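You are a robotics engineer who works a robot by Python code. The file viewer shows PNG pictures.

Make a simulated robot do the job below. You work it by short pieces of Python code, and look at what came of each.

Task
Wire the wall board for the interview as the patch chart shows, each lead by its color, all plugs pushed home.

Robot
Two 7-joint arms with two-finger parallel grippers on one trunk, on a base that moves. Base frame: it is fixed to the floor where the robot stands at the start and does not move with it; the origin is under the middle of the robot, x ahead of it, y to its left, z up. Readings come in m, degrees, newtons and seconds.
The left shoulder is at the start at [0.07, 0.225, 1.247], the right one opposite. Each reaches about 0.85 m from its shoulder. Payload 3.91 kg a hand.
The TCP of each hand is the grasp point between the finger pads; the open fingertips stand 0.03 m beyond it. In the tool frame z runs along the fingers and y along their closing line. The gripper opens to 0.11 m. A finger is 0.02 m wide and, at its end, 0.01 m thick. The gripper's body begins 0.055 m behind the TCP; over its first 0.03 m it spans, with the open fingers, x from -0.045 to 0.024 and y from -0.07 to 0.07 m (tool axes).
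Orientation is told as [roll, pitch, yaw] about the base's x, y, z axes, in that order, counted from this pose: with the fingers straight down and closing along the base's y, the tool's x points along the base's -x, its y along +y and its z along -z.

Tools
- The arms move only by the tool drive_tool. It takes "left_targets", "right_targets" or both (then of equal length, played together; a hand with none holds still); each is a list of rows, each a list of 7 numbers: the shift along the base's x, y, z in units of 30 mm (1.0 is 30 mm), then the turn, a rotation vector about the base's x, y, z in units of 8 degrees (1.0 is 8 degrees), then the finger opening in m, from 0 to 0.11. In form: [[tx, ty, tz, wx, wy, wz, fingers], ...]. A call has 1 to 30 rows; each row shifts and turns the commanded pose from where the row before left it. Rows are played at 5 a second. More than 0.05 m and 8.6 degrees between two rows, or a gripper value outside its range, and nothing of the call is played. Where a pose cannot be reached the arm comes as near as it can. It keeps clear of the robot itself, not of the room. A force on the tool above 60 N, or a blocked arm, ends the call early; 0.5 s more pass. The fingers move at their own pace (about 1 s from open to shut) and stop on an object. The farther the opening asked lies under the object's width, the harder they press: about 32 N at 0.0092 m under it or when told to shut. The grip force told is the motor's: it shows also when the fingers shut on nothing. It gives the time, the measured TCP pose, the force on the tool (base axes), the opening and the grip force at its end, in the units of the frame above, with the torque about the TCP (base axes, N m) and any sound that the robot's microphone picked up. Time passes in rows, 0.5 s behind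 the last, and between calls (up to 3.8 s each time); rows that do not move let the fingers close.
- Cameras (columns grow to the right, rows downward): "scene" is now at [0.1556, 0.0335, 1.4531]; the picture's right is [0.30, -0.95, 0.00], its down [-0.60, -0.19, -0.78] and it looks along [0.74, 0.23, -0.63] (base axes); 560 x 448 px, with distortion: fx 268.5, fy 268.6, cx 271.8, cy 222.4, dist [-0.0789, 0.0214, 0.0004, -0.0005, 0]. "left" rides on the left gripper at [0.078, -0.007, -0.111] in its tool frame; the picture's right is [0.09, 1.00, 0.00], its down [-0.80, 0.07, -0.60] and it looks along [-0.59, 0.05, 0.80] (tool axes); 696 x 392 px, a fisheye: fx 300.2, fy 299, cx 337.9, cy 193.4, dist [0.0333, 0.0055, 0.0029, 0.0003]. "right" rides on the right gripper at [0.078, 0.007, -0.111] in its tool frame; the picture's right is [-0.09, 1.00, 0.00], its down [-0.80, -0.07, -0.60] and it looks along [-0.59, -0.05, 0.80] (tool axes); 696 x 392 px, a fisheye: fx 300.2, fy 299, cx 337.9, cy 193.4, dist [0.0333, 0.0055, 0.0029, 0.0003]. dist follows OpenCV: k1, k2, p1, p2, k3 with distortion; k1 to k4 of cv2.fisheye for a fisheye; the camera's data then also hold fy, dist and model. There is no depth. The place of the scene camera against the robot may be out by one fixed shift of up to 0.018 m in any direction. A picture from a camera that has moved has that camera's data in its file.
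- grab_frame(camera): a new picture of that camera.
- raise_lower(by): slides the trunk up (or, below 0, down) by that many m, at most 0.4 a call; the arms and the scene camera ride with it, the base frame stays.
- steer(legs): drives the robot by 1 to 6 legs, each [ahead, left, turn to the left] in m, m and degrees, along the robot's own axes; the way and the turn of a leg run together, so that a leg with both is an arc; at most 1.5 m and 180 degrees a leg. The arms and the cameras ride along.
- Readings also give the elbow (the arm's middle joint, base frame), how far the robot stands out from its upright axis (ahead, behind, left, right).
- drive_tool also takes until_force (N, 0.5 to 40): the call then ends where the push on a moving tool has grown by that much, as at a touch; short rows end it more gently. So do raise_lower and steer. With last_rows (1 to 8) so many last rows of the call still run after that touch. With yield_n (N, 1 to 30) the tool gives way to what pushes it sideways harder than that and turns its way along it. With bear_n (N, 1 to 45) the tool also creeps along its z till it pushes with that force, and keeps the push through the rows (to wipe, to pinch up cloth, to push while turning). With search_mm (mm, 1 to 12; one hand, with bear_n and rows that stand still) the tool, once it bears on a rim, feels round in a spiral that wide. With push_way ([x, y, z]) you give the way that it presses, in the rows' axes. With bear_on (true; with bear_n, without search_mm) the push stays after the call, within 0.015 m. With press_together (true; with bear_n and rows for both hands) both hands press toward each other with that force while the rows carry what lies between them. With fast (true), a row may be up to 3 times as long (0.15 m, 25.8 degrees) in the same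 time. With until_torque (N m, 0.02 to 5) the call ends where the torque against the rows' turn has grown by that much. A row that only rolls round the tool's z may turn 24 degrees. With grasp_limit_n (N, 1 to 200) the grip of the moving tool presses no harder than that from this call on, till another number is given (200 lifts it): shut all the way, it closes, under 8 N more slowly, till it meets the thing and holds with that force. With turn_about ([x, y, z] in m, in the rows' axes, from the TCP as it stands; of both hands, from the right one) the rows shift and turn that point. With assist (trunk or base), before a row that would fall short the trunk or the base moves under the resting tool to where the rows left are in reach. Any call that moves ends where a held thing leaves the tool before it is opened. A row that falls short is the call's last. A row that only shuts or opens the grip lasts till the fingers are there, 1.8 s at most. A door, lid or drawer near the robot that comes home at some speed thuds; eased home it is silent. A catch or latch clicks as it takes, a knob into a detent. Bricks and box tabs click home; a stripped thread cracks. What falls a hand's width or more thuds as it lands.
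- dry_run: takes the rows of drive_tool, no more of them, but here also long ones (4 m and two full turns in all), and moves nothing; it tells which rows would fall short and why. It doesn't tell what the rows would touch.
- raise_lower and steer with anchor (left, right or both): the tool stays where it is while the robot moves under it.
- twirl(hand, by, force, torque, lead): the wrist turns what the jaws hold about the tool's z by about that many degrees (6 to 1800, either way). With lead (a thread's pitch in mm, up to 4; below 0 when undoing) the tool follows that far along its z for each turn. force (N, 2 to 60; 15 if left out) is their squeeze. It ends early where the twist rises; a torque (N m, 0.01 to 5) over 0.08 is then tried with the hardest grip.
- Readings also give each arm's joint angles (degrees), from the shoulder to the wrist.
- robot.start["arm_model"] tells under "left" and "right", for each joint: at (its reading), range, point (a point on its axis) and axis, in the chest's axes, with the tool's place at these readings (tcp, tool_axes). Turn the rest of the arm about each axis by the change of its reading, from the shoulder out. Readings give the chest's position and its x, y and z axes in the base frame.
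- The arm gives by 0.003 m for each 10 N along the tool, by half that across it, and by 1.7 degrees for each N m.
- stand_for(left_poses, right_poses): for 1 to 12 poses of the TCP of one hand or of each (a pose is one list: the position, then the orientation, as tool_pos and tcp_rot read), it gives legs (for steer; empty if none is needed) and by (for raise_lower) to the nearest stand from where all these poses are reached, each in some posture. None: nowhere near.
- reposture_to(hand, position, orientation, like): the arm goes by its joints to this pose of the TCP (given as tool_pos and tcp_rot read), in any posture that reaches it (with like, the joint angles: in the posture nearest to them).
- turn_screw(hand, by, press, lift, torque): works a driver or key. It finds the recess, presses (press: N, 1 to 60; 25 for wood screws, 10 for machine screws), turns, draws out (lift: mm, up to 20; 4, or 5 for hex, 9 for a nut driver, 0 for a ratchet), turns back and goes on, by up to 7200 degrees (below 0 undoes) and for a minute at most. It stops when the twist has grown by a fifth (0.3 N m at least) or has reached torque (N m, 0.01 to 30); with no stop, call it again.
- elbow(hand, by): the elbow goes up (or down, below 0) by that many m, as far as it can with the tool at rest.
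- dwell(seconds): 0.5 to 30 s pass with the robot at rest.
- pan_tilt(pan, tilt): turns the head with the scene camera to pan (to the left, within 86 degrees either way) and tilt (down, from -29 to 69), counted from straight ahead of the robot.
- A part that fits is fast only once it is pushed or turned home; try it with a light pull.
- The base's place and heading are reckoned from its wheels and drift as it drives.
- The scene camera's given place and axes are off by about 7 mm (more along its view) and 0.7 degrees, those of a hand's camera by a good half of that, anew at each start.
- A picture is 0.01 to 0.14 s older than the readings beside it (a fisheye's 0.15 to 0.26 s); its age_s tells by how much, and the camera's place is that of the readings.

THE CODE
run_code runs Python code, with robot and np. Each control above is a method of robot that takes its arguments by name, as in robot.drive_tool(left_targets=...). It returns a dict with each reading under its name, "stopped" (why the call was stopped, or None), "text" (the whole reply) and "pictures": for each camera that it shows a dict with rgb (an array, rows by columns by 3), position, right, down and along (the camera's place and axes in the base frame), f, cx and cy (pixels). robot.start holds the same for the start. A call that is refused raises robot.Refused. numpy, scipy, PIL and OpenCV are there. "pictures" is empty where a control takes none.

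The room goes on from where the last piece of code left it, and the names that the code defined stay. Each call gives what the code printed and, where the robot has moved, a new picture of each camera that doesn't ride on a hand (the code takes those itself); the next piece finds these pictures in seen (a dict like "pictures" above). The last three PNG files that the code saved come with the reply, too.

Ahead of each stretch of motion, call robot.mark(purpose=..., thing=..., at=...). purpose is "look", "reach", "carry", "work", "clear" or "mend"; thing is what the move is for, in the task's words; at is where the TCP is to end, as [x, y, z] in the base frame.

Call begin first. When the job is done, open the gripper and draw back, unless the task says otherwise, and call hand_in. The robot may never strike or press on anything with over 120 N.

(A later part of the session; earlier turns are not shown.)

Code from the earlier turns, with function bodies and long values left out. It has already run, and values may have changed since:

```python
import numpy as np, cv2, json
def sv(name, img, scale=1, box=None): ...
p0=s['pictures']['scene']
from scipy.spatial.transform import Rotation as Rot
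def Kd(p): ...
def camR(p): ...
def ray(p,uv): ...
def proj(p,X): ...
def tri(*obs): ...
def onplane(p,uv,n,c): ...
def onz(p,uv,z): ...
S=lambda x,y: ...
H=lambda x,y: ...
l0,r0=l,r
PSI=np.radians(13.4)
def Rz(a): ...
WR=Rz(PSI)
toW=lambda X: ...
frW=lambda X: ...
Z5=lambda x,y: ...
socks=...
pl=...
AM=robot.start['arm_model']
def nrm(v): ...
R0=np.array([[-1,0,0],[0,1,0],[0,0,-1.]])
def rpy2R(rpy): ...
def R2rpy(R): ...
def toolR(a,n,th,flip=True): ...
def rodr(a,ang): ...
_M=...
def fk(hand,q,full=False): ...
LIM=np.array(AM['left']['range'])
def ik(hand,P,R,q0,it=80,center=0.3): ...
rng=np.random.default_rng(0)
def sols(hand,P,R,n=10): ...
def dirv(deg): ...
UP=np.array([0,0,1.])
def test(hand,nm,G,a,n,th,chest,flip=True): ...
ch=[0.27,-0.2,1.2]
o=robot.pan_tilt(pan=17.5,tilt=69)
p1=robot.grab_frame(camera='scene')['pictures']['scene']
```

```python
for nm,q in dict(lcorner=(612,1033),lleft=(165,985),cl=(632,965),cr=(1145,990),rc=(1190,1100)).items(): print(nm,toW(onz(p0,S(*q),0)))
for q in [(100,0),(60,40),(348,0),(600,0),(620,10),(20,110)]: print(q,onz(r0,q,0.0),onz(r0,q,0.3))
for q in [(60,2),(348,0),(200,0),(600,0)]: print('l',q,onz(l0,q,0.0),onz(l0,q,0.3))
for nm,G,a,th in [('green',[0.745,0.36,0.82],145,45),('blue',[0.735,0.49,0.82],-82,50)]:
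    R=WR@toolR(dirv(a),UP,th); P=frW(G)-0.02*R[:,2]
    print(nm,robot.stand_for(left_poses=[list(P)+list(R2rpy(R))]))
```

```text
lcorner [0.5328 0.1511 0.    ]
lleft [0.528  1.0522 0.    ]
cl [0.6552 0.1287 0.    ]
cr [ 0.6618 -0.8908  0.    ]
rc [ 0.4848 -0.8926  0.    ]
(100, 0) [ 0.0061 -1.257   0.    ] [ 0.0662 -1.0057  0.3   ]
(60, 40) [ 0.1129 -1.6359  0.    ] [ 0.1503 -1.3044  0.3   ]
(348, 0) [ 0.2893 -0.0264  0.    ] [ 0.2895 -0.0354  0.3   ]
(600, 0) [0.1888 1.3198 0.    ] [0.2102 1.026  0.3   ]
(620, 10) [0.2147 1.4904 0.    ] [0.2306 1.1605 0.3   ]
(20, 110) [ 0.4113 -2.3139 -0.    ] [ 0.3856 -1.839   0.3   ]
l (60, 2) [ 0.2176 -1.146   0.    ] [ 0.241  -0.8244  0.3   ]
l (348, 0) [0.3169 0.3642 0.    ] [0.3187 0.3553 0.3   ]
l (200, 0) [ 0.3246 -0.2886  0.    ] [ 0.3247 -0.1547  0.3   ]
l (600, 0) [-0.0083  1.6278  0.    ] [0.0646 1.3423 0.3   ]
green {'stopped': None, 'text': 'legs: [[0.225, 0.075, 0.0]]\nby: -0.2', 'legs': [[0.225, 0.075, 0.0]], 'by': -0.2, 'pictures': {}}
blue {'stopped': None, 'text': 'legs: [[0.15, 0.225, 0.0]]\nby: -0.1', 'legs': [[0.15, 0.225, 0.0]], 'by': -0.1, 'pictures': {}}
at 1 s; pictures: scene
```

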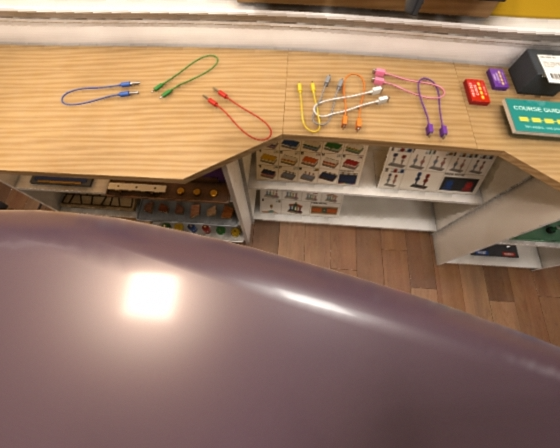

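```python
last={}
def upd(o):
    global last
    if 'left_tool_pos' in o: last=o
    return o
def brief(o,h=None):
    hs=[h] if h else ['left','right']
    s='t=%.1f stopped=%s'%(o['time_s'],o['stopped'])
    for k in hs:
        s+='\n %s W=%s rpy=%s F=%s M=%s w=%.4f g=%.1f q=%s'%(k,toW(o[k+'_tool_pos']),o[k+'_tcp_rot'],np.round(toW(o[k+'_contact_force']),1),np.round(toW(o[k+'_moment']),2),o[k+'_grip_width'],o[k+'_gripper_force'],np.round(o[k+'_joint angles']).astype(int).tolist())
    known=('time_s','left_','right_','trunk travel','robot x','stands out','chest','head pan')
    ex=[t for t in o['text'].split('\n') if not t.startswith(known)]
    print(s+('\n '+' | '.join(ex) if ex else ''))
robot.mark(purpose='reach',thing='yellow lead',at=list(frW([0.78,-0.06,0.83])))
o=upd(robot.pan_tilt(pan=5,tilt=33))
o=upd(robot.steer(legs=[[0.17,0.11,0]])); brief(o)
o=upd(robot.raise_lower(by=-0.08)); brief(o); print(o['robot x, y, heading'],o['chest position'],o['stands out'])
p2=robot.grab_frame(camera='scene')['pictures']['scene']; sv('s.png',p2['rgb'],2.5)
l2=robot.grab_frame(camera='left')['pictures']['left']; r2=robot.grab_frame(camera='right')['pictures']['right']
sv('l.png',l2['rgb'],2); sv('r.png',r2['rgb'],2)
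```

```text
t=5.1 stopped=None
 left W=[0.6644 0.2963 1.2581] rpy=[-0.1, 0.3, 0.2] F=[-0.7 -0.5  0.5] M=[ 0.01 -0.   -0.04] w=0.1101 g=0.0 q=[-4, 145, 22, 105, -84, 56, 122]
 right W=[ 0.5368 -0.0901  1.3065] rpy=[-0.2, 0.2, 0.3] F=[-0.1  0.2 -0.7] M=[-0.02 -0.03 -0.03] w=0.1099 g=0.0 q=[163, 19, -117, 102, -84, 66, 159]
t=6.6 stopped=None
 left W=[0.6614 0.2971 1.1798] rpy=[-0.1, -0.1, 0.2] F=[0.1 0.4 0.1] M=[0.01 0.03 0.  ] w=0.1101 g=0.1 q=[-4, 145, 22, 104, -84, 56, 121]
 right W=[ 0.5351 -0.0903  1.2258] rpy=[-0.1, 0.1, 0.3] F=[-0.2  0.7  0.1] M=[ 0.02 -0.    0.  ] w=0.1099 g=0.1 q=[163, 18, -117, 101, -84, 66, 159]
[0.1744, 0.111, 0.2] [0.1771, 0.112, 1.1652] [0.454, 0.265, 0.472, 0.371]
at 7 s; pictures: scene, s.png, l.png, r.png
```

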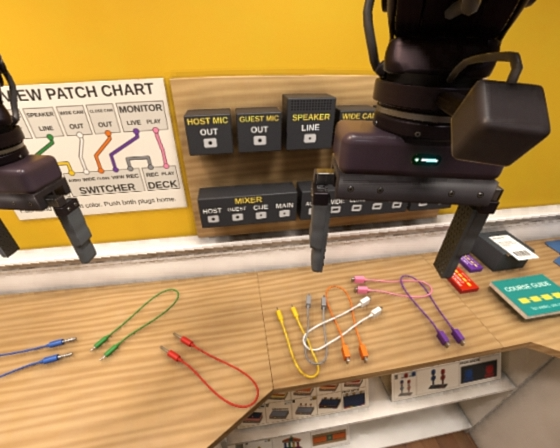

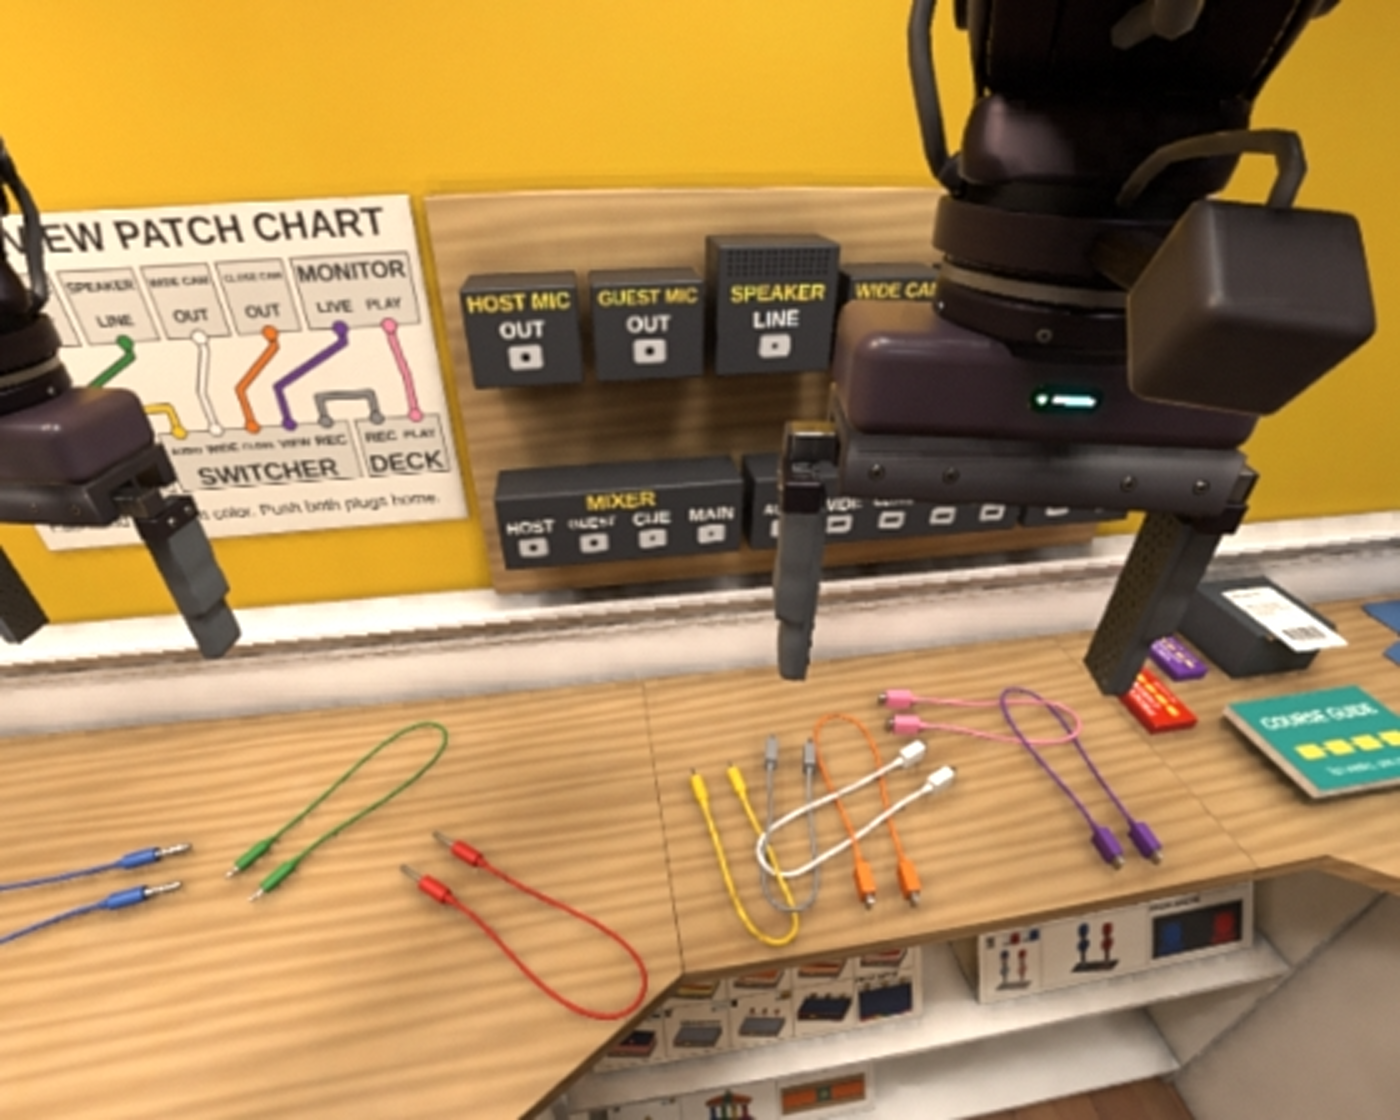

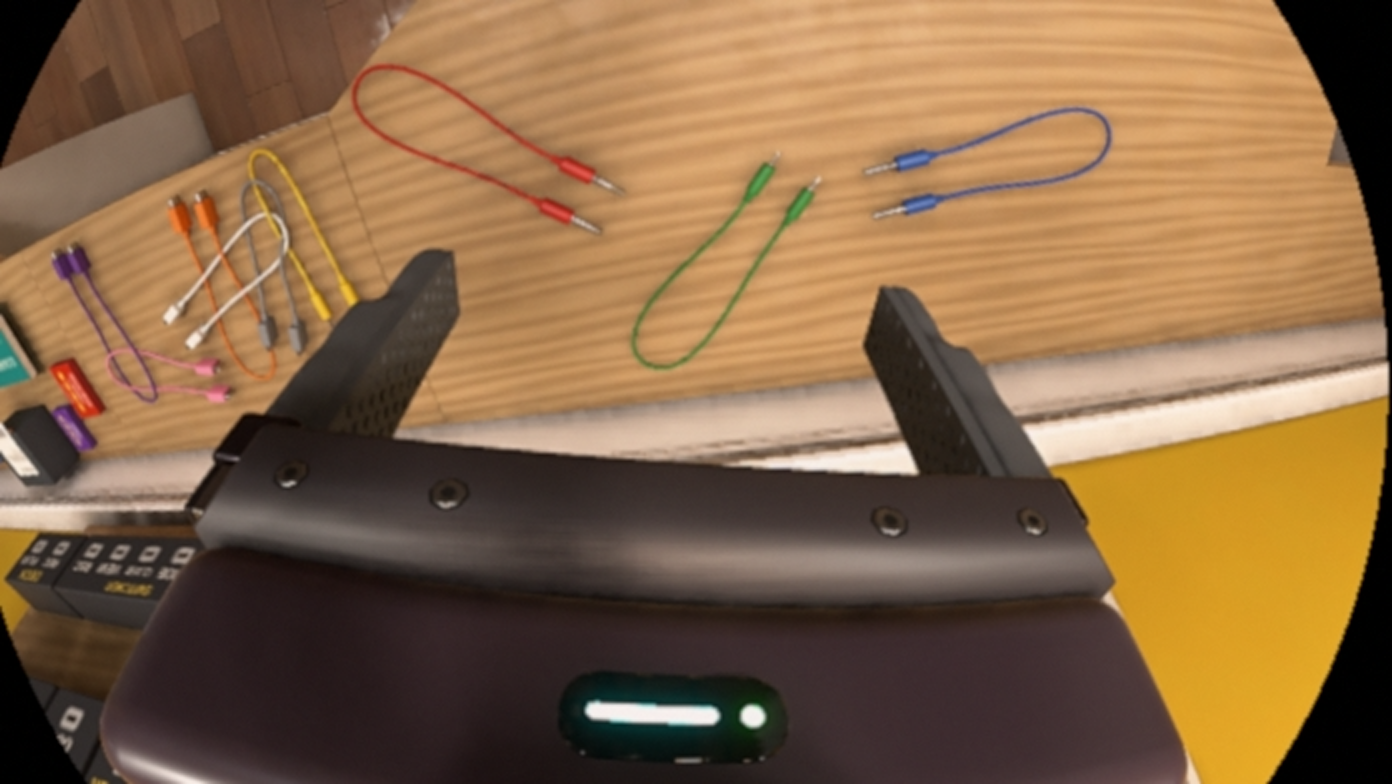

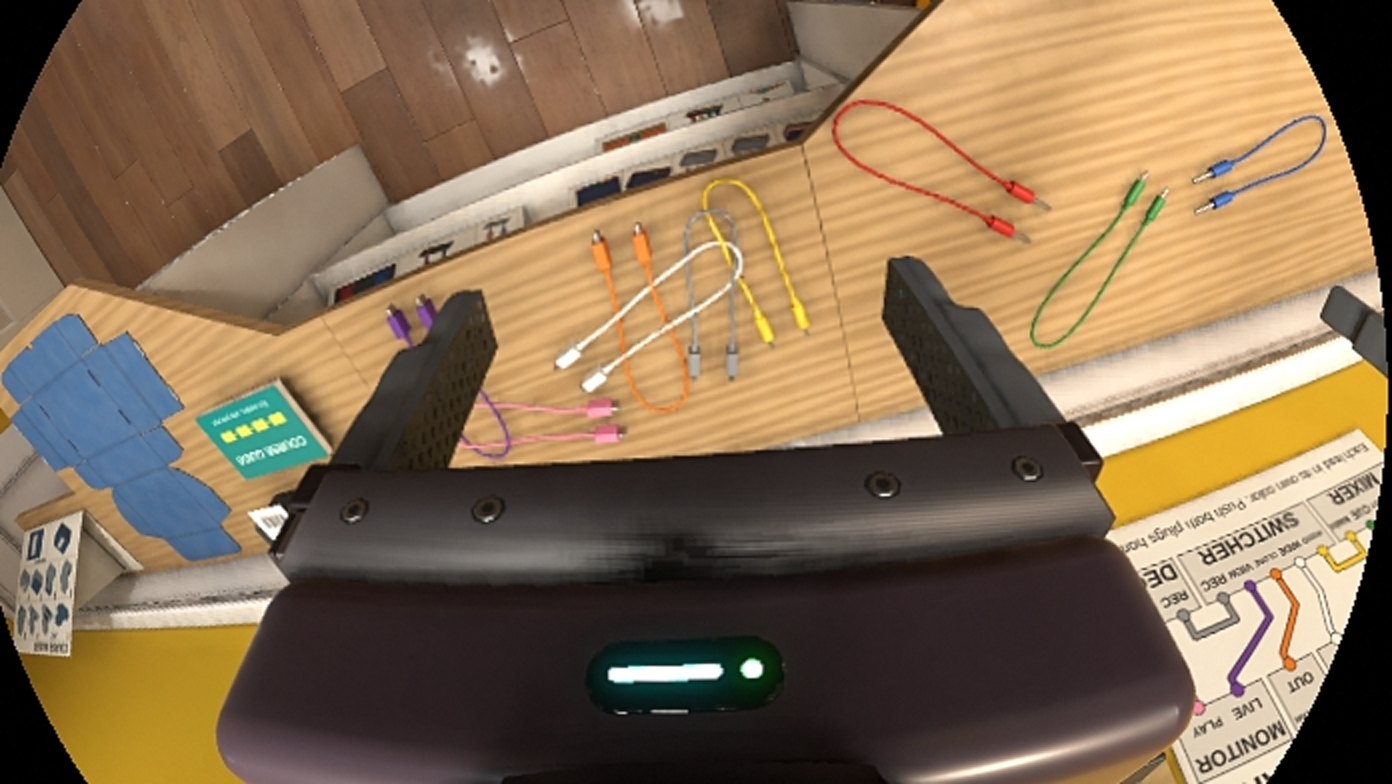

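```python
for k,q in dict(hostmic=(525,357),guestmic=(649,351),speaker=(774,345),host=(533,547),guest=(594,542),cue=(652,538),main=(711,533),wide=(839,523),close=(890,520),view=(942,515),drec=(1057,508)).items():
    X,e=tri((p0,Z5(*socks[k])),(p2,S(*q))); print(k,toW(X),e)
X,e=tri((p2,S(699,790)),(r2,H(800,316)),(l2,H(347,293))); print('y1',toW(X),e)
X,e=tri((p2,S(738,779)),(r2,H(764,327)),(l2,H(320,306))); print('y2',toW(X),e)
X,e=tri((r2,H(1020,193)),(l2,H(576,170))); print('red',toW(X),e)
X,e=tri((r2,H(1136,193)),(l2,H(761,181))); print('green',toW(X),e)
X,e=tri((r2,H(804,146)),(l2,H(329,113))); print('corner',toW(X),e)
from scipy.spatial.transform import Slerp
def cur(h,o=None):
    o=o or last
    return np.array(o[h+'_tool_pos'],float),rpy2R(o[h+'_tcp_rot'])
def mkrows(P0,Rr0,w0,wps,smooth=True):
    # wps: list of (P,R,w[,vmax,wmax]) in base frame ; piecewise, corners rounded
    Ps=[P0];Rs=[Rr0];ws=[w0]
    for wp in wps:
        P,R,w=wp[:3]; vm=wp[3] if len(wp)>3 else 0.04; wm=wp[4] if len(wp)>4 else 8.0
        rv=Rot.from_matrix(R@Rs[-1].T).as_rotvec(); Pa=Ps[-1];Ra=Rs[-1];wa=ws[-1]
        n=int(max(1,np.ceil(np.linalg.norm(P-Pa)/vm-1e-6),np.ceil(np.degrees(np.linalg.norm(rv))/wm-1e-6)))
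        for i in range(1,n+1):
            Ps.append(Pa+(P-Pa)*i/n); Rs.append(Rot.from_rotvec(rv*i/n).as_matrix()@Ra); ws.append(w)
    rows=[]
    for i in range(1,len(Ps)):
        rows.append(list(map(float,np.r_[(Ps[i]-Ps[i-1])/0.03,np.degrees(Rot.from_matrix(Rs[i]@Rs[i-1].T).as_rotvec())/8,ws[i]])))
    return rows,Ps,Rs
def simq(h,Ps,Rs,o=None,show=4,center=0.15):
    o=o or last; C=np.array(o['chest position']); A=np.array(o['chest axes']).T
    q=np.array(o[h+'_joint angles'],float)
    for i,(P,R) in enumerate(zip(Ps,Rs)):
        q,e=ik(h,A.T@(P-C),A.T@R,q,it=20,center=center)
        if i%show==0 or i==len(Ps)-1 or e>2e-3: print(i,np.round(q).astype(int),round(e,4),'elb',np.round(toW(C+A@fk(h,q,True)[2][3]),2))
    return q
def Wp(G,a,n,th,flip=True,back=0.02):
    R=WR@toolR(a,n,th,flip); return frW(G)-back*R[:,2],R
Pc,Rc=cur('right')
P,R=Wp([0.785,-0.08,0.90],dirv(4),UP,50)
rv=Rot.from_matrix(R@Rc.T).as_rotvec(); print(np.degrees(rv))
for sg in (1,-1):
    Rm=WR@toolR(dirv(4),UP,25); Rm=Rm@Rz(sg*np.pi/2)
    rows,Ps,Rs=mkrows(Pc,Rc,0.11,[((Pc+P)/2,Rm,0.03),(P,R,0.03)])
    print(sg,len(rows),robot.dry_run(right_targets=rows)['text']); simq('right',Ps,Rs)
```

```text
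hostmic [0.9945 0.0964 1.1996] [array([-0. , -0.1]), array([0.1, 0.1])]
guestmic [ 0.9456 -0.0157  1.2143] [array([0., 0.]), array([-0., -0.])]
speaker [ 0.9282 -0.1242  1.2201] [array([-0. , -0.1]), array([0. , 0.1])]
host [0.9167 0.1029 1.039 ] [array([-0.4,  0.2]), array([ 0.4, -0.3])]
guest [0.9232 0.0447 1.0355] [array([-0.2,  0.2]), array([ 0.2, -0.3])]
cue [ 0.9248 -0.0129  1.0345] [array([-0.2,  0.3]), array([ 0.2, -0.4])]
main [ 0.9239 -0.072   1.0352] [array([-0.1,  0.1]), array([ 0.1, -0.2])]
wide [ 0.9186 -0.204   1.0389] [array([-0.,  0.]), array([ 0. , -0.1])]
close [ 0.9232 -0.2623  1.0359] [array([-0.1,  0.2]), array([ 0.1, -0.3])]
view [ 0.921  -0.3194  1.038 ] [array([ 0., -0.]), array([-0.,  0.])]
drec [ 0.9237 -0.4596  1.0355] [array([-0.1,  0.2]), array([ 0.1, -0.2])]
y1 [ 0.7766 -0.0397  0.8215] [array([0.4, 1.4]), array([0.9, 0.3]), array([-0.3,  1.3])]
y2 [ 0.7833 -0.0792  0.8194] [array([-0.3,  2.3]), array([0.5, 2.1]), array([-0.7,  0.6])]
red [0.7078 0.2069 0.81  ] [array([ 0. , -0.2]), array([-0. ,  0.3])]
green [0.7394 0.3559 0.8069] [array([-0. ,  0.2]), array([ 0. , -0.2])]
corner [0.6108 0.0028 0.8064] [array([ 0. , -1.1]), array([-0.1,  1.2])]
[  69.2331   10.6469 -148.8946]
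1 26 every row is in reach
0 [ 163   18 -117  100  -84   66  158] 0.0 elb [ 0.29 -0.26  1.44]
4 [ 152   20 -110  104  -83   49  137] 0.0 elb [ 0.33 -0.28  1.42]
8 [ 144   22 -107  109  -78   33  114] 0.0 elb [ 0.36 -0.3   1.39]
12 [ 134   26 -105  113  -74   16   86] 0.0 elb [ 0.38 -0.32  1.36]
16 [ 124   26 -105  112  -71    0   55] 0.0 elb [ 0.41 -0.33  1.32]
20 [ 113   24 -107  109  -67  -19   24] 0.0 elb [ 0.44 -0.33  1.27]
24 [  96   28 -102  104  -55  -38  -23] 0.0 elb [ 0.45 -0.35  1.19]
26 [  87   31 -100  102  -42  -42  -53] 0.0 elb [ 0.44 -0.36  1.15]
-1 22 right hand would fall short: row 2, 3, 4, 5, 6, 7, 8, 9, 10, 11, 12, 13, 14, 15, 16, 17, 18, 19, 20, 21, 22 (row 2: joint 5, 7 at its end (1 is at the shoulder); short by 0.015 m and 6.0 degrees; another posture of the arm reaches the last pose; with assist the robot looks for a place from which the rows are in reach)
0 [ 163   18 -117  100  -84   66  158] 0.0 elb [ 0.29 -0.26  1.44]
2 [ 148   25 -104  103  -84   51  172] 0.0548 elb [ 0.33 -0.31  1.4 ]
3 [141  28 -97 105 -84  43 172] 0.1209 elb [ 0.35 -0.33  1.38]
4 [134  30 -91 107 -84  35 172] 0.181 elb [ 0.37 -0.34  1.35]
5 [127  30 -86 108 -84  27 172] 0.2353 elb [ 0.39 -0.35  1.33]
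6 [122  31 -82 110 -84  19 172] 0.2859 elb [ 0.4  -0.35  1.31]
7 [116  30 -79 111 -84  11 172] 0.3347 elb [ 0.41 -0.35  1.29]
8 [112  29 -77 112 -84   3 172] 0.3832 elb [ 0.43 -0.35  1.27]
9 [107  27 -76 113 -84  -5 172] 0.4328 elb [ 0.44 -0.35  1.25]
10 [103  25 -75 113 -84 -14 172] 0.4856 elb [ 0.45 -0.34  1.23]
11 [ 97  24 -71 113 -84 -21 172] 0.5176 elb [ 0.46 -0.34  1.21]
12 [ 90  23 -67 112 -84 -30 172] 0.5539 elb [ 0.46 -0.33  1.17]
13 [ 82  19 -60 111 -84 -42 172] 0.5947 elb [ 0.47 -0.31  1.14]
14 [ 66   2 -41 105 -84 -68 172] 0.6116 elb [ 0.48 -0.23  1.06]
15 [  20  -23   -5  114  -40 -106  151] 0.0184 elb [ 0.35 -0.08  0.91]
16 [ 18 -15 -14 115 -17 -99 147] 0.0 elb [ 0.34 -0.11  0.9 ]
20 [ 15 -13 -26 107  38 -77 132] 0.0 elb [ 0.32 -0.12  0.89]
22 [ 11 -22 -21 102  38 -63 138] 0.0 elb [ 0.31 -0.07  0.9 ]
at 7 s; pictures: scene
```

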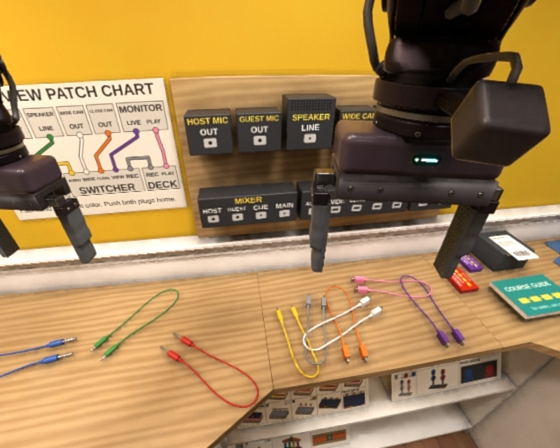

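```python
LOG=[]
def snap(h,tag=''):
    o=robot.grab_frame(camera=h); p=o['pictures'][h]; p=dict(p)
    oo=o if (h+'_tool_pos') in o else last
    if h!='scene': p['tcp'],p['R']=cur(h,oo)
    p['cam']=h; p['tag']=tag; p['id']=len(LOG); p['base']=last['robot x, y, heading']; LOG.append(p); return p
def go(h,wps,show=True,dry=False,**kw):
    Pc,Rc=cur(h); rows,Ps,Rs=mkrows(Pc,Rc,last[h+'_grip_width'],wps)
    if dry:
        print(len(rows),robot.dry_run(**{h+'_targets':rows[:30]})['text']); simq(h,Ps,Rs); return
    assert len(rows)<=30,len(rows)
    o=upd(robot.drive_tool(**{h+'_targets':rows},**kw))
    if show: brief(o,h)
    return o
print(robot.grab_frame(camera='right').keys())
Pc,Rc=cur('right')
P,R=Wp([0.783,-0.08,0.895],dirv(4),UP,50)
Rm=WR@toolR(dirv(4),UP,25)@Rz(np.pi/2)
robot.mark(purpose='reach',thing='yellow lead, first plug',at=list(P-[0,0,0.08]))
o=go('right',[((Pc+P)/2,Rm,0.06,0.04,8.4),(P,R,0.03,0.04,8.4)])
print('err',cur('right')[0]-P,np.degrees(Rot.from_matrix(cur('right')[1]@R.T).as_rotvec()))
a=snap('right','pre y'); sv('r.png',a['rgb'],2)
p3=snap('scene'); sv('s.png',p3['rgb'],2.5)
```

```text
dict_keys(['stopped', 'text', 'taken', 'pictures'])
t=12.6 stopped=None
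 right W=[ 0.7656 -0.0825  0.9094] rpy=[0.1, 49.9, -162.7] F=[ 0.1 -0.5  0.6] M=[0.   0.01 0.01] w=0.0303 g=0.0 q=[112, 18, -131, 104, -31, -33, -28]
 right joints allow a turn about the tool's z of: [360.0, -160.0]
err [-0.0017 -0.0019  0.0015] [-0.0912  0.0763 -0.1765]
at 13 s; pictures: scene, r.png, s.png
```

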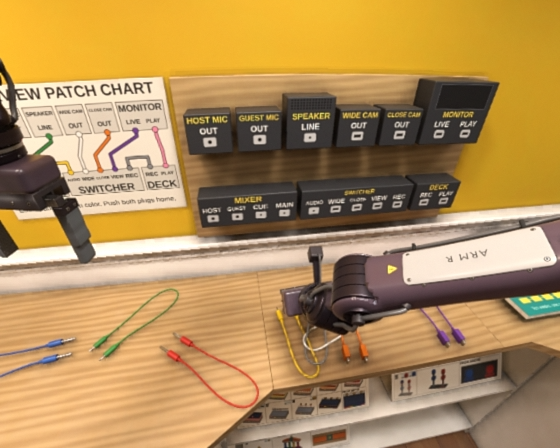

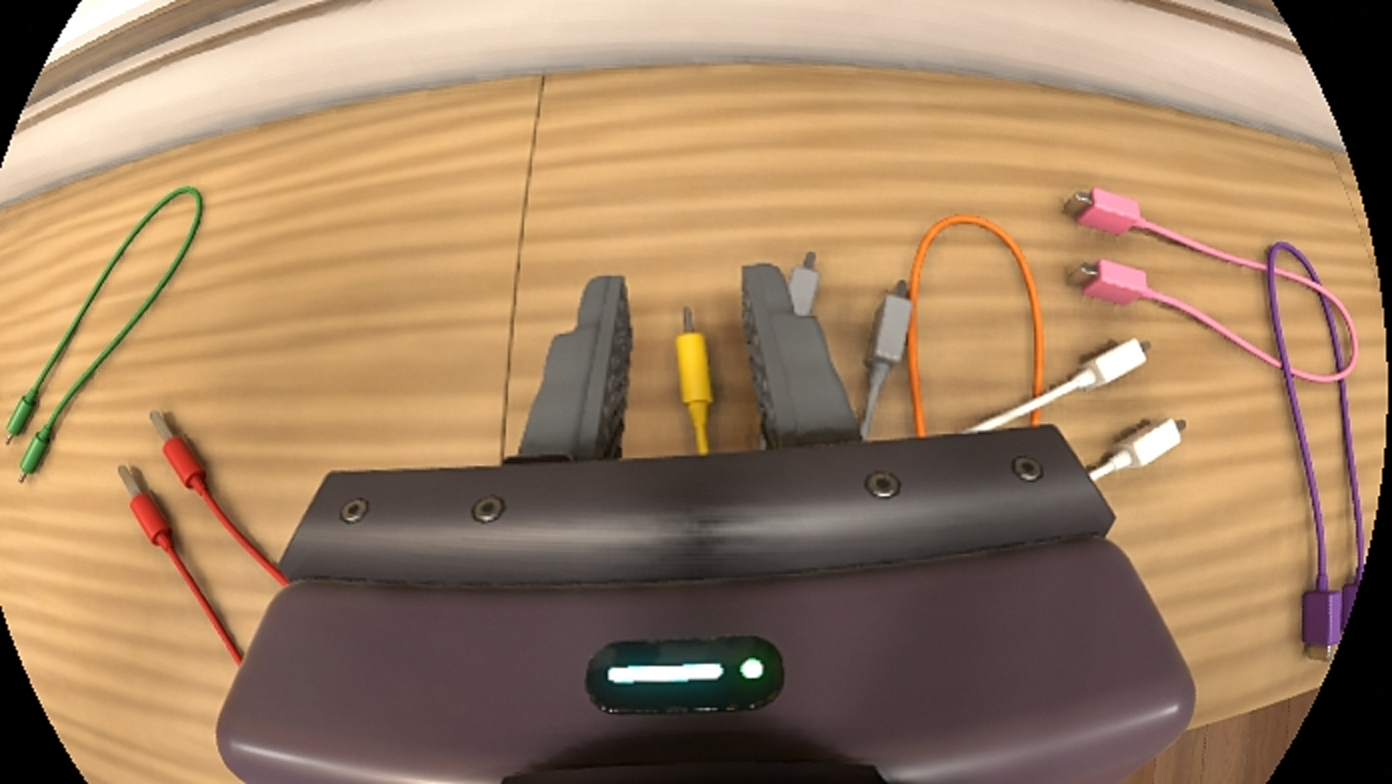

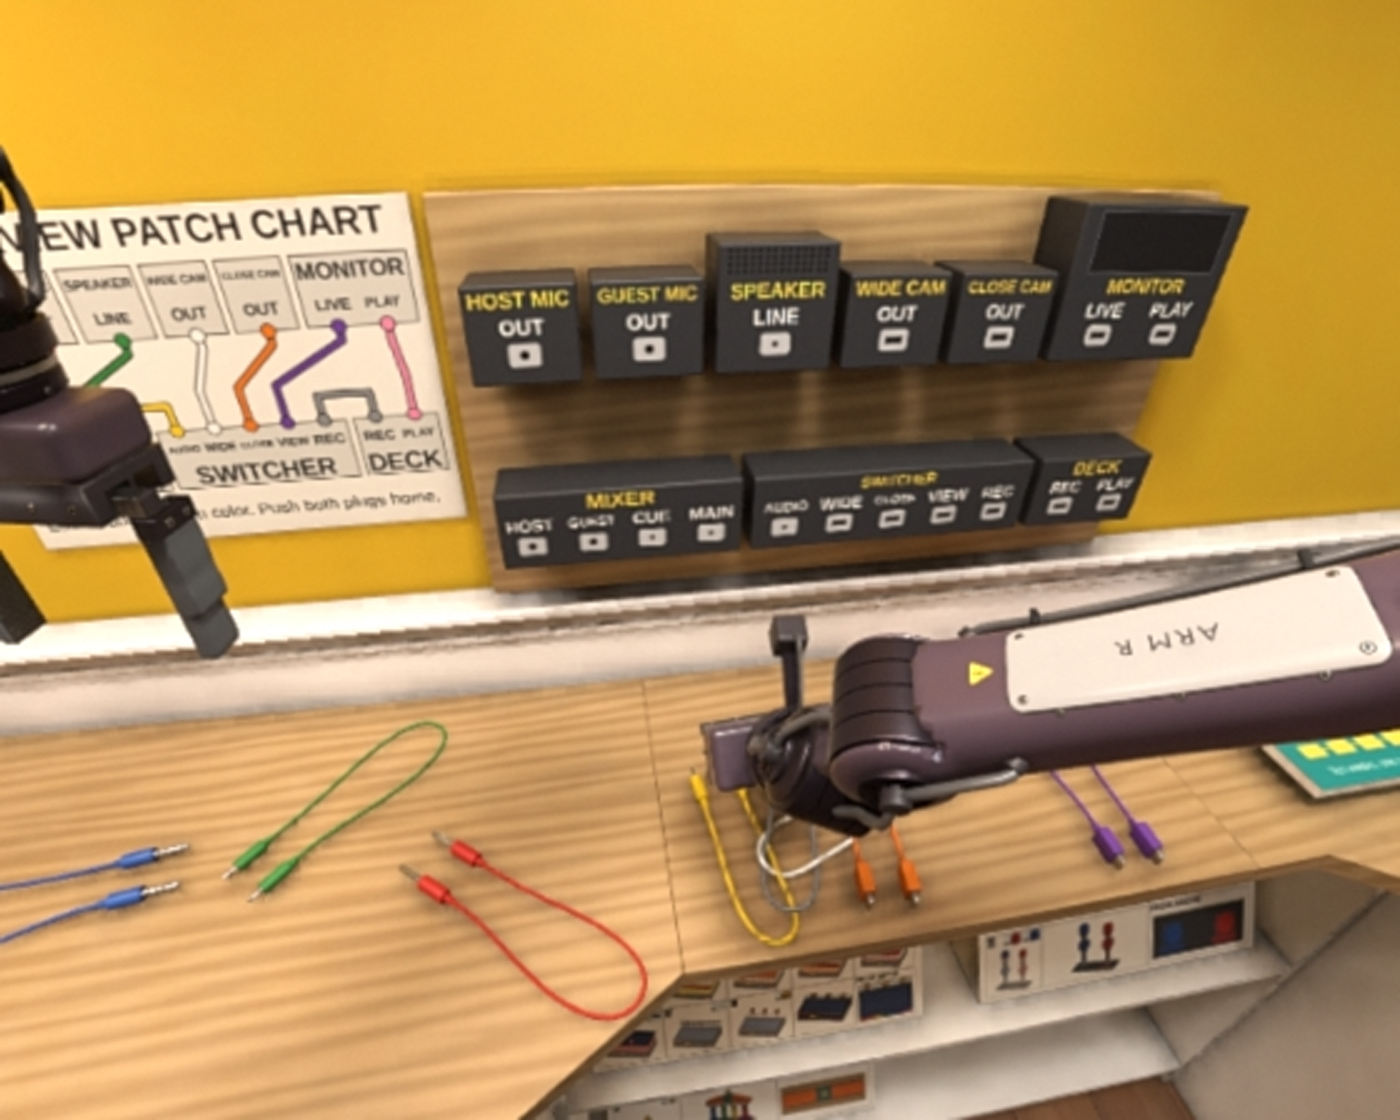

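```python
print({k:v for k,v in a.items() if k!='rgb'})
def avg(h,n=4,tag=''):
    ps=[robot.grab_frame(camera=h)['pictures'][h] for i in range(n)]
    p=dict(ps[-1]); p['rgb']=np.mean([q['rgb'].astype(float) for q in ps],0).round().astype(np.uint8)
    print([q['position'] for q in ps],[q['age_s'] for q in ps]); return p
b=avg('right')
print(robot.grab_frame(camera='right')['text'])
sv('a.png',b['rgb'],7,(510,85,696,245)); sv('b.png',b['rgb'],8,(280,110,470,235))
```

```text
{'position': array([0.7323, 0.0807, 1.0401]), 'right': array([ 0.2432, -0.9677, -0.066 ]), 'down': array([-0.9474, -0.2224, -0.2303]), 'along': array([ 0.2081,  0.1186, -0.9708]), 'f': 300.2, 'cx': 337.9, 'cy': 193.4, 'fy': 299.0, 'dist': array([0.0333, 0.0055, 0.0029, 0.0003]), 'model': 'fisheye', 'age_s': 0.162, 'tcp': array([0.7639, 0.0972, 0.9094]), 'R': array([[ 0.615 ,  0.2961,  0.7308],
       [ 0.1915, -0.9552,  0.2258],
       [ 0.7649,  0.0011, -0.6441]]), 'cam': 'right', 'tag': 'pre y', 'id': 0, 'base': [0.1744, 0.111, 0.2]}
[array([0.7323, 0.0807, 1.0401]), array([0.7323, 0.0807, 1.0401]), array([0.7323, 0.0807, 1.0401]), array([0.7323, 0.0807, 1.0401])] [0.162, 0.162, 0.162, 0.162]
taken
at 13 s; pictures: a.png, b.png
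```

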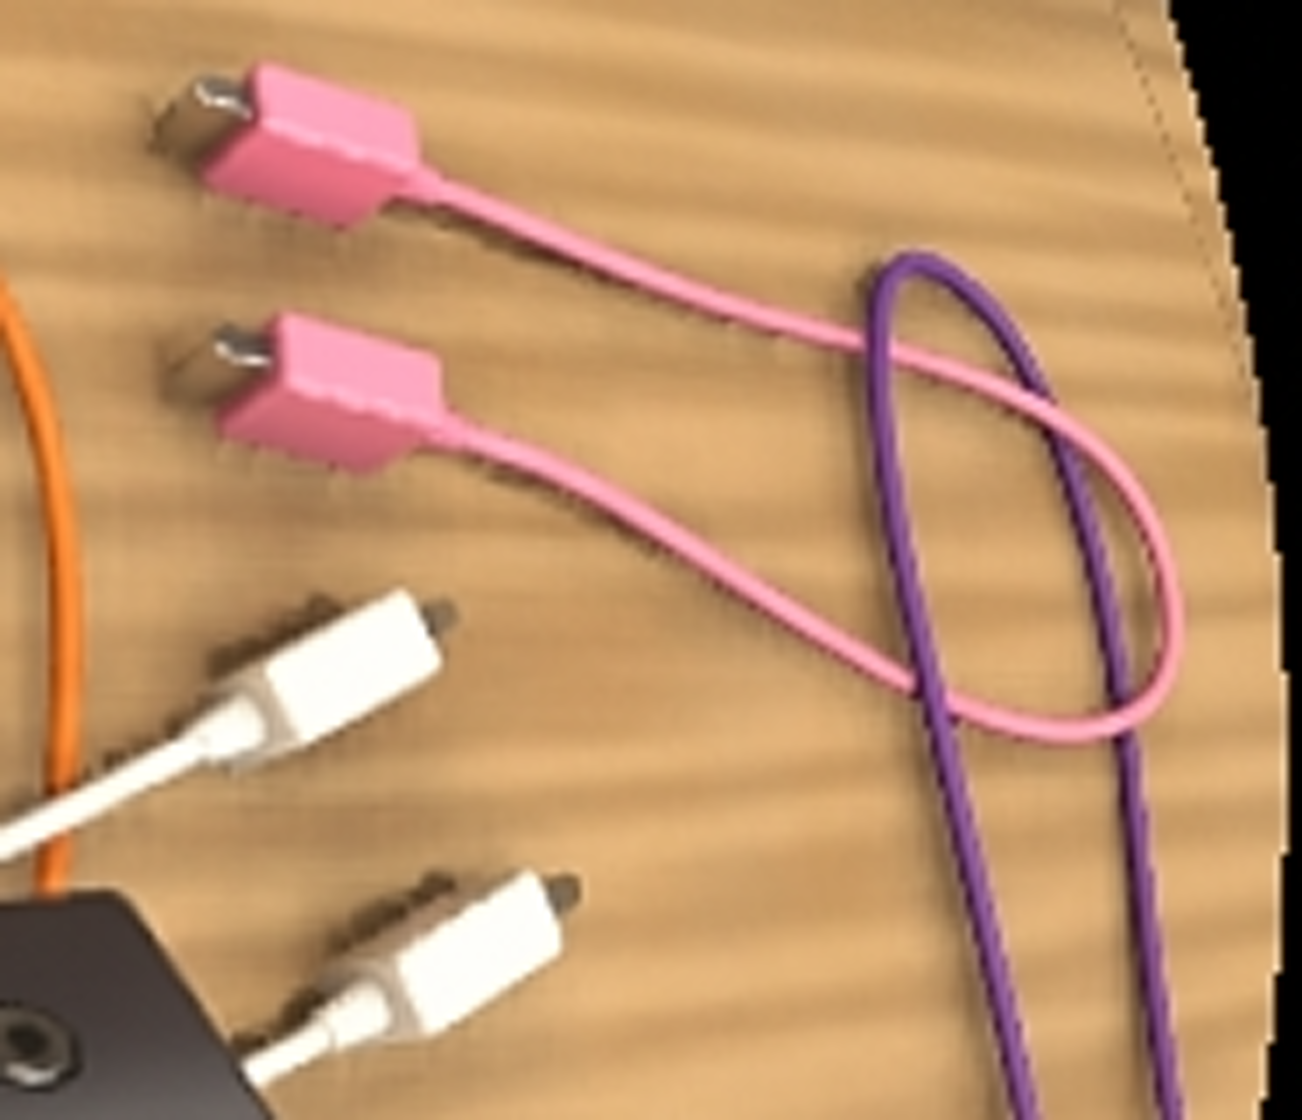

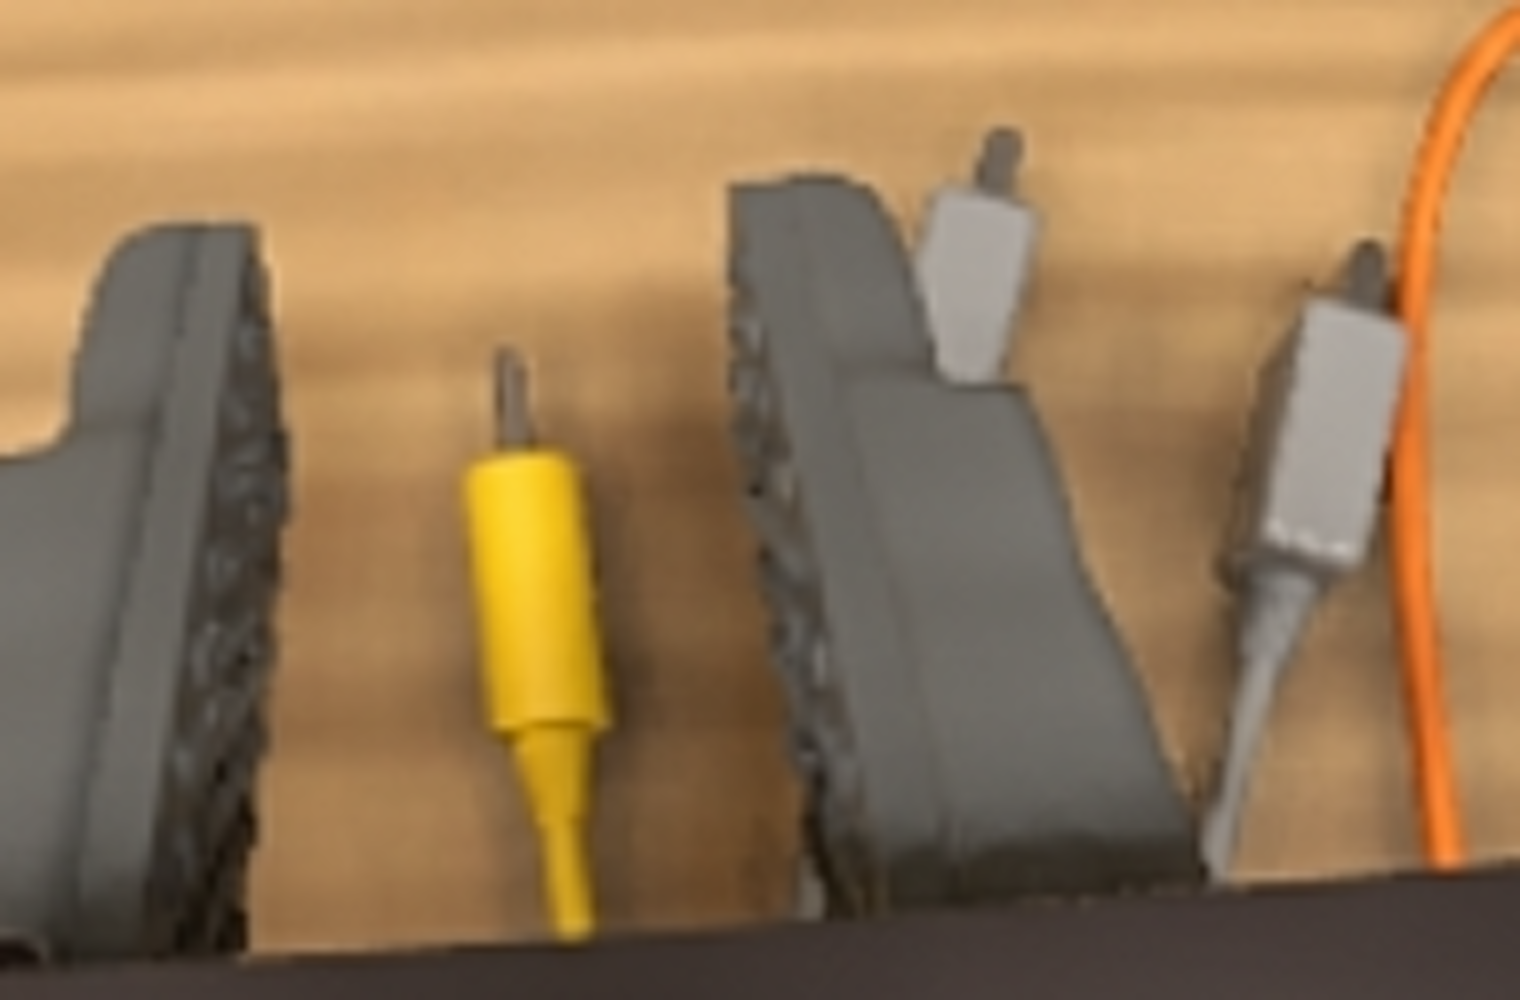

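```python
def Zf(sc,x0,y0): return lambda x,y:((x+.5)/sc-.5+x0,(y+.5)/sc-.5+y0)
z8=Zf(8,280,110)
def tool2w(p,X): return p['tcp']+np.array(X)@p['R'].T
for y in(-1,1):
    for x in (0.01,-0.01): print(x,y,(proj(a,tool2w(a,[x,y*0.01515,0.03]))-[280,110]+.5)*8-.5)
print('cam in tool',a['R'].T@(a['position']-a['tcp']),a['R'].T@camR(a))
for nm,q in dict(tip=(507,347),sh=(521,468),rear=(550,722),relief=(562,820)).items(): print(nm,toW(onz(a,z8(*q),0.812)))
sv('a.png',r2['rgb'],10,(330,140,430,200))
r2['tcp'],r2['R']=None,None
for nm,q,q2 in [('y',H(693,368),H(764,327)),('red',H(182,463),H(1001,226)),('red',H(150,521),H(1020,193)),('pink',H(1115,211),H(607,434)),('pink',H(1120,283),H(600,408)),('white',H(1118,362),H(595,380)),('gray',H(889,330),H(695,362))]:
    X,e=tri((a,q),(r2,q2)); print(nm,toW(X),e)
```

```text
0.01 -1 [227.9374 237.7395]
-0.01 -1 [267.7269 494.5641]
0.01 1 [693.3793 201.8828]
-0.01 1 [704.0516 463.1946]
cam in tool [ 0.0774  0.0066 -0.111 ] [[-0.0863 -0.8014 -0.5919]
 [ 0.9963 -0.0684 -0.0527]
 [ 0.0018 -0.5943  0.8043]]
tip [ 0.819  -0.0791  0.812 ]
sh [ 0.806  -0.0806  0.812 ]
rear [ 0.7799 -0.0836  0.812 ]
relief [ 0.7702 -0.0848  0.812 ]
y [ 0.8012 -0.0804  0.7817] [array([-0.4, -0.1]), array([-0.2,  0. ])]
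red [0.7453 0.1883 0.8018] [array([1. , 1.2]), array([0.6, 0.6])]
red [0.7123 0.211  0.8033] [array([0.5, 0.6]), array([0.3, 0.3])]
pink [ 0.8686 -0.2864  0.815 ] [array([-1.2,  3.2]), array([0. , 1.5])]
pink [ 0.8319 -0.2807  0.8119] [array([-1.7,  2.8]), array([-0.2,  1.4])]
white [ 0.7943 -0.2715  0.8108] [array([-2. ,  2.3]), array([-0.4,  1.2])]
gray [ 0.8121 -0.1637  0.799 ] [array([-2.5,  1.3]), array([-0.8,  0.8])]
at 13 s; pictures: a.png
```

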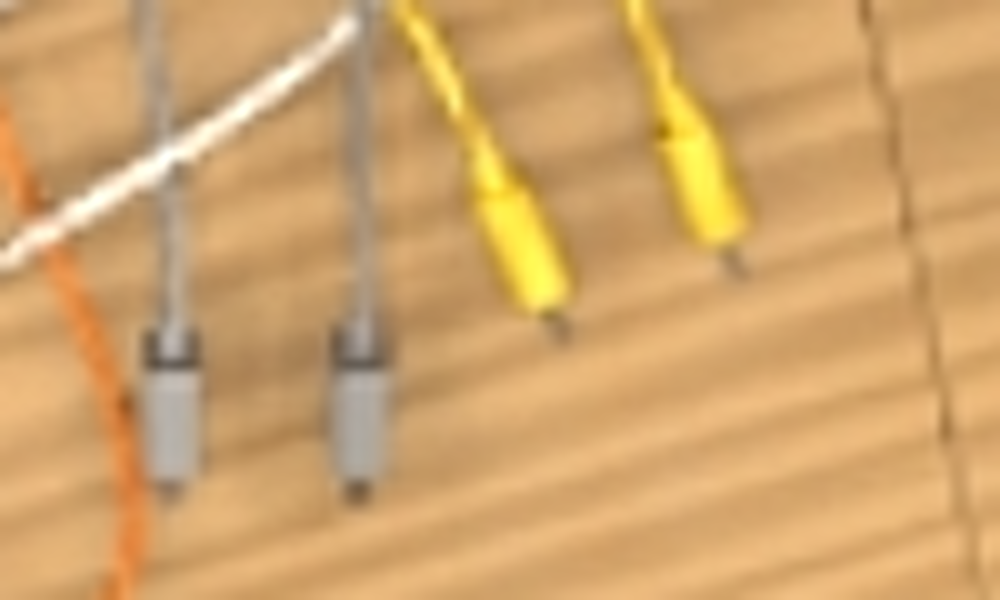

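```python
C0=np.array([-0.01,0,0.03])
def gpose(Cw,a_,n_,th,flip=True):
    R=WR@toolR(a_,n_,th,flip); c=C0*[1 if flip else -1,1,1]; return frW(Cw)-R@c,R
P,R=gpose([0.790,-0.080,0.83],dirv(6.5),UP,50)
o=go('right',[(P,R,0.024,0.03)])
print('err',cur('right')[0]-P)
b=snap('right','y near'); sv('b.png',b['rgb'],8,(260,90,450,235)); sv('r.png',b['rgb'],2)
```

```text
t=13.9 stopped=None
 right W=[ 0.7737 -0.082   0.8565] rpy=[-0.2, 50.1, -160.2] F=[ 0.5 -0.1 -0.4] M=[0.02 0.01 0.04] w=0.0245 g=0.0 q=[100, 22, -127, 99, -23, -36, -44]
 right joints allow a turn about the tool's z of: [350.0, -150.0]
err [ 0.0001 -0.0001 -0.0004]
at 14 s; pictures: scene, b.png, r.png
```

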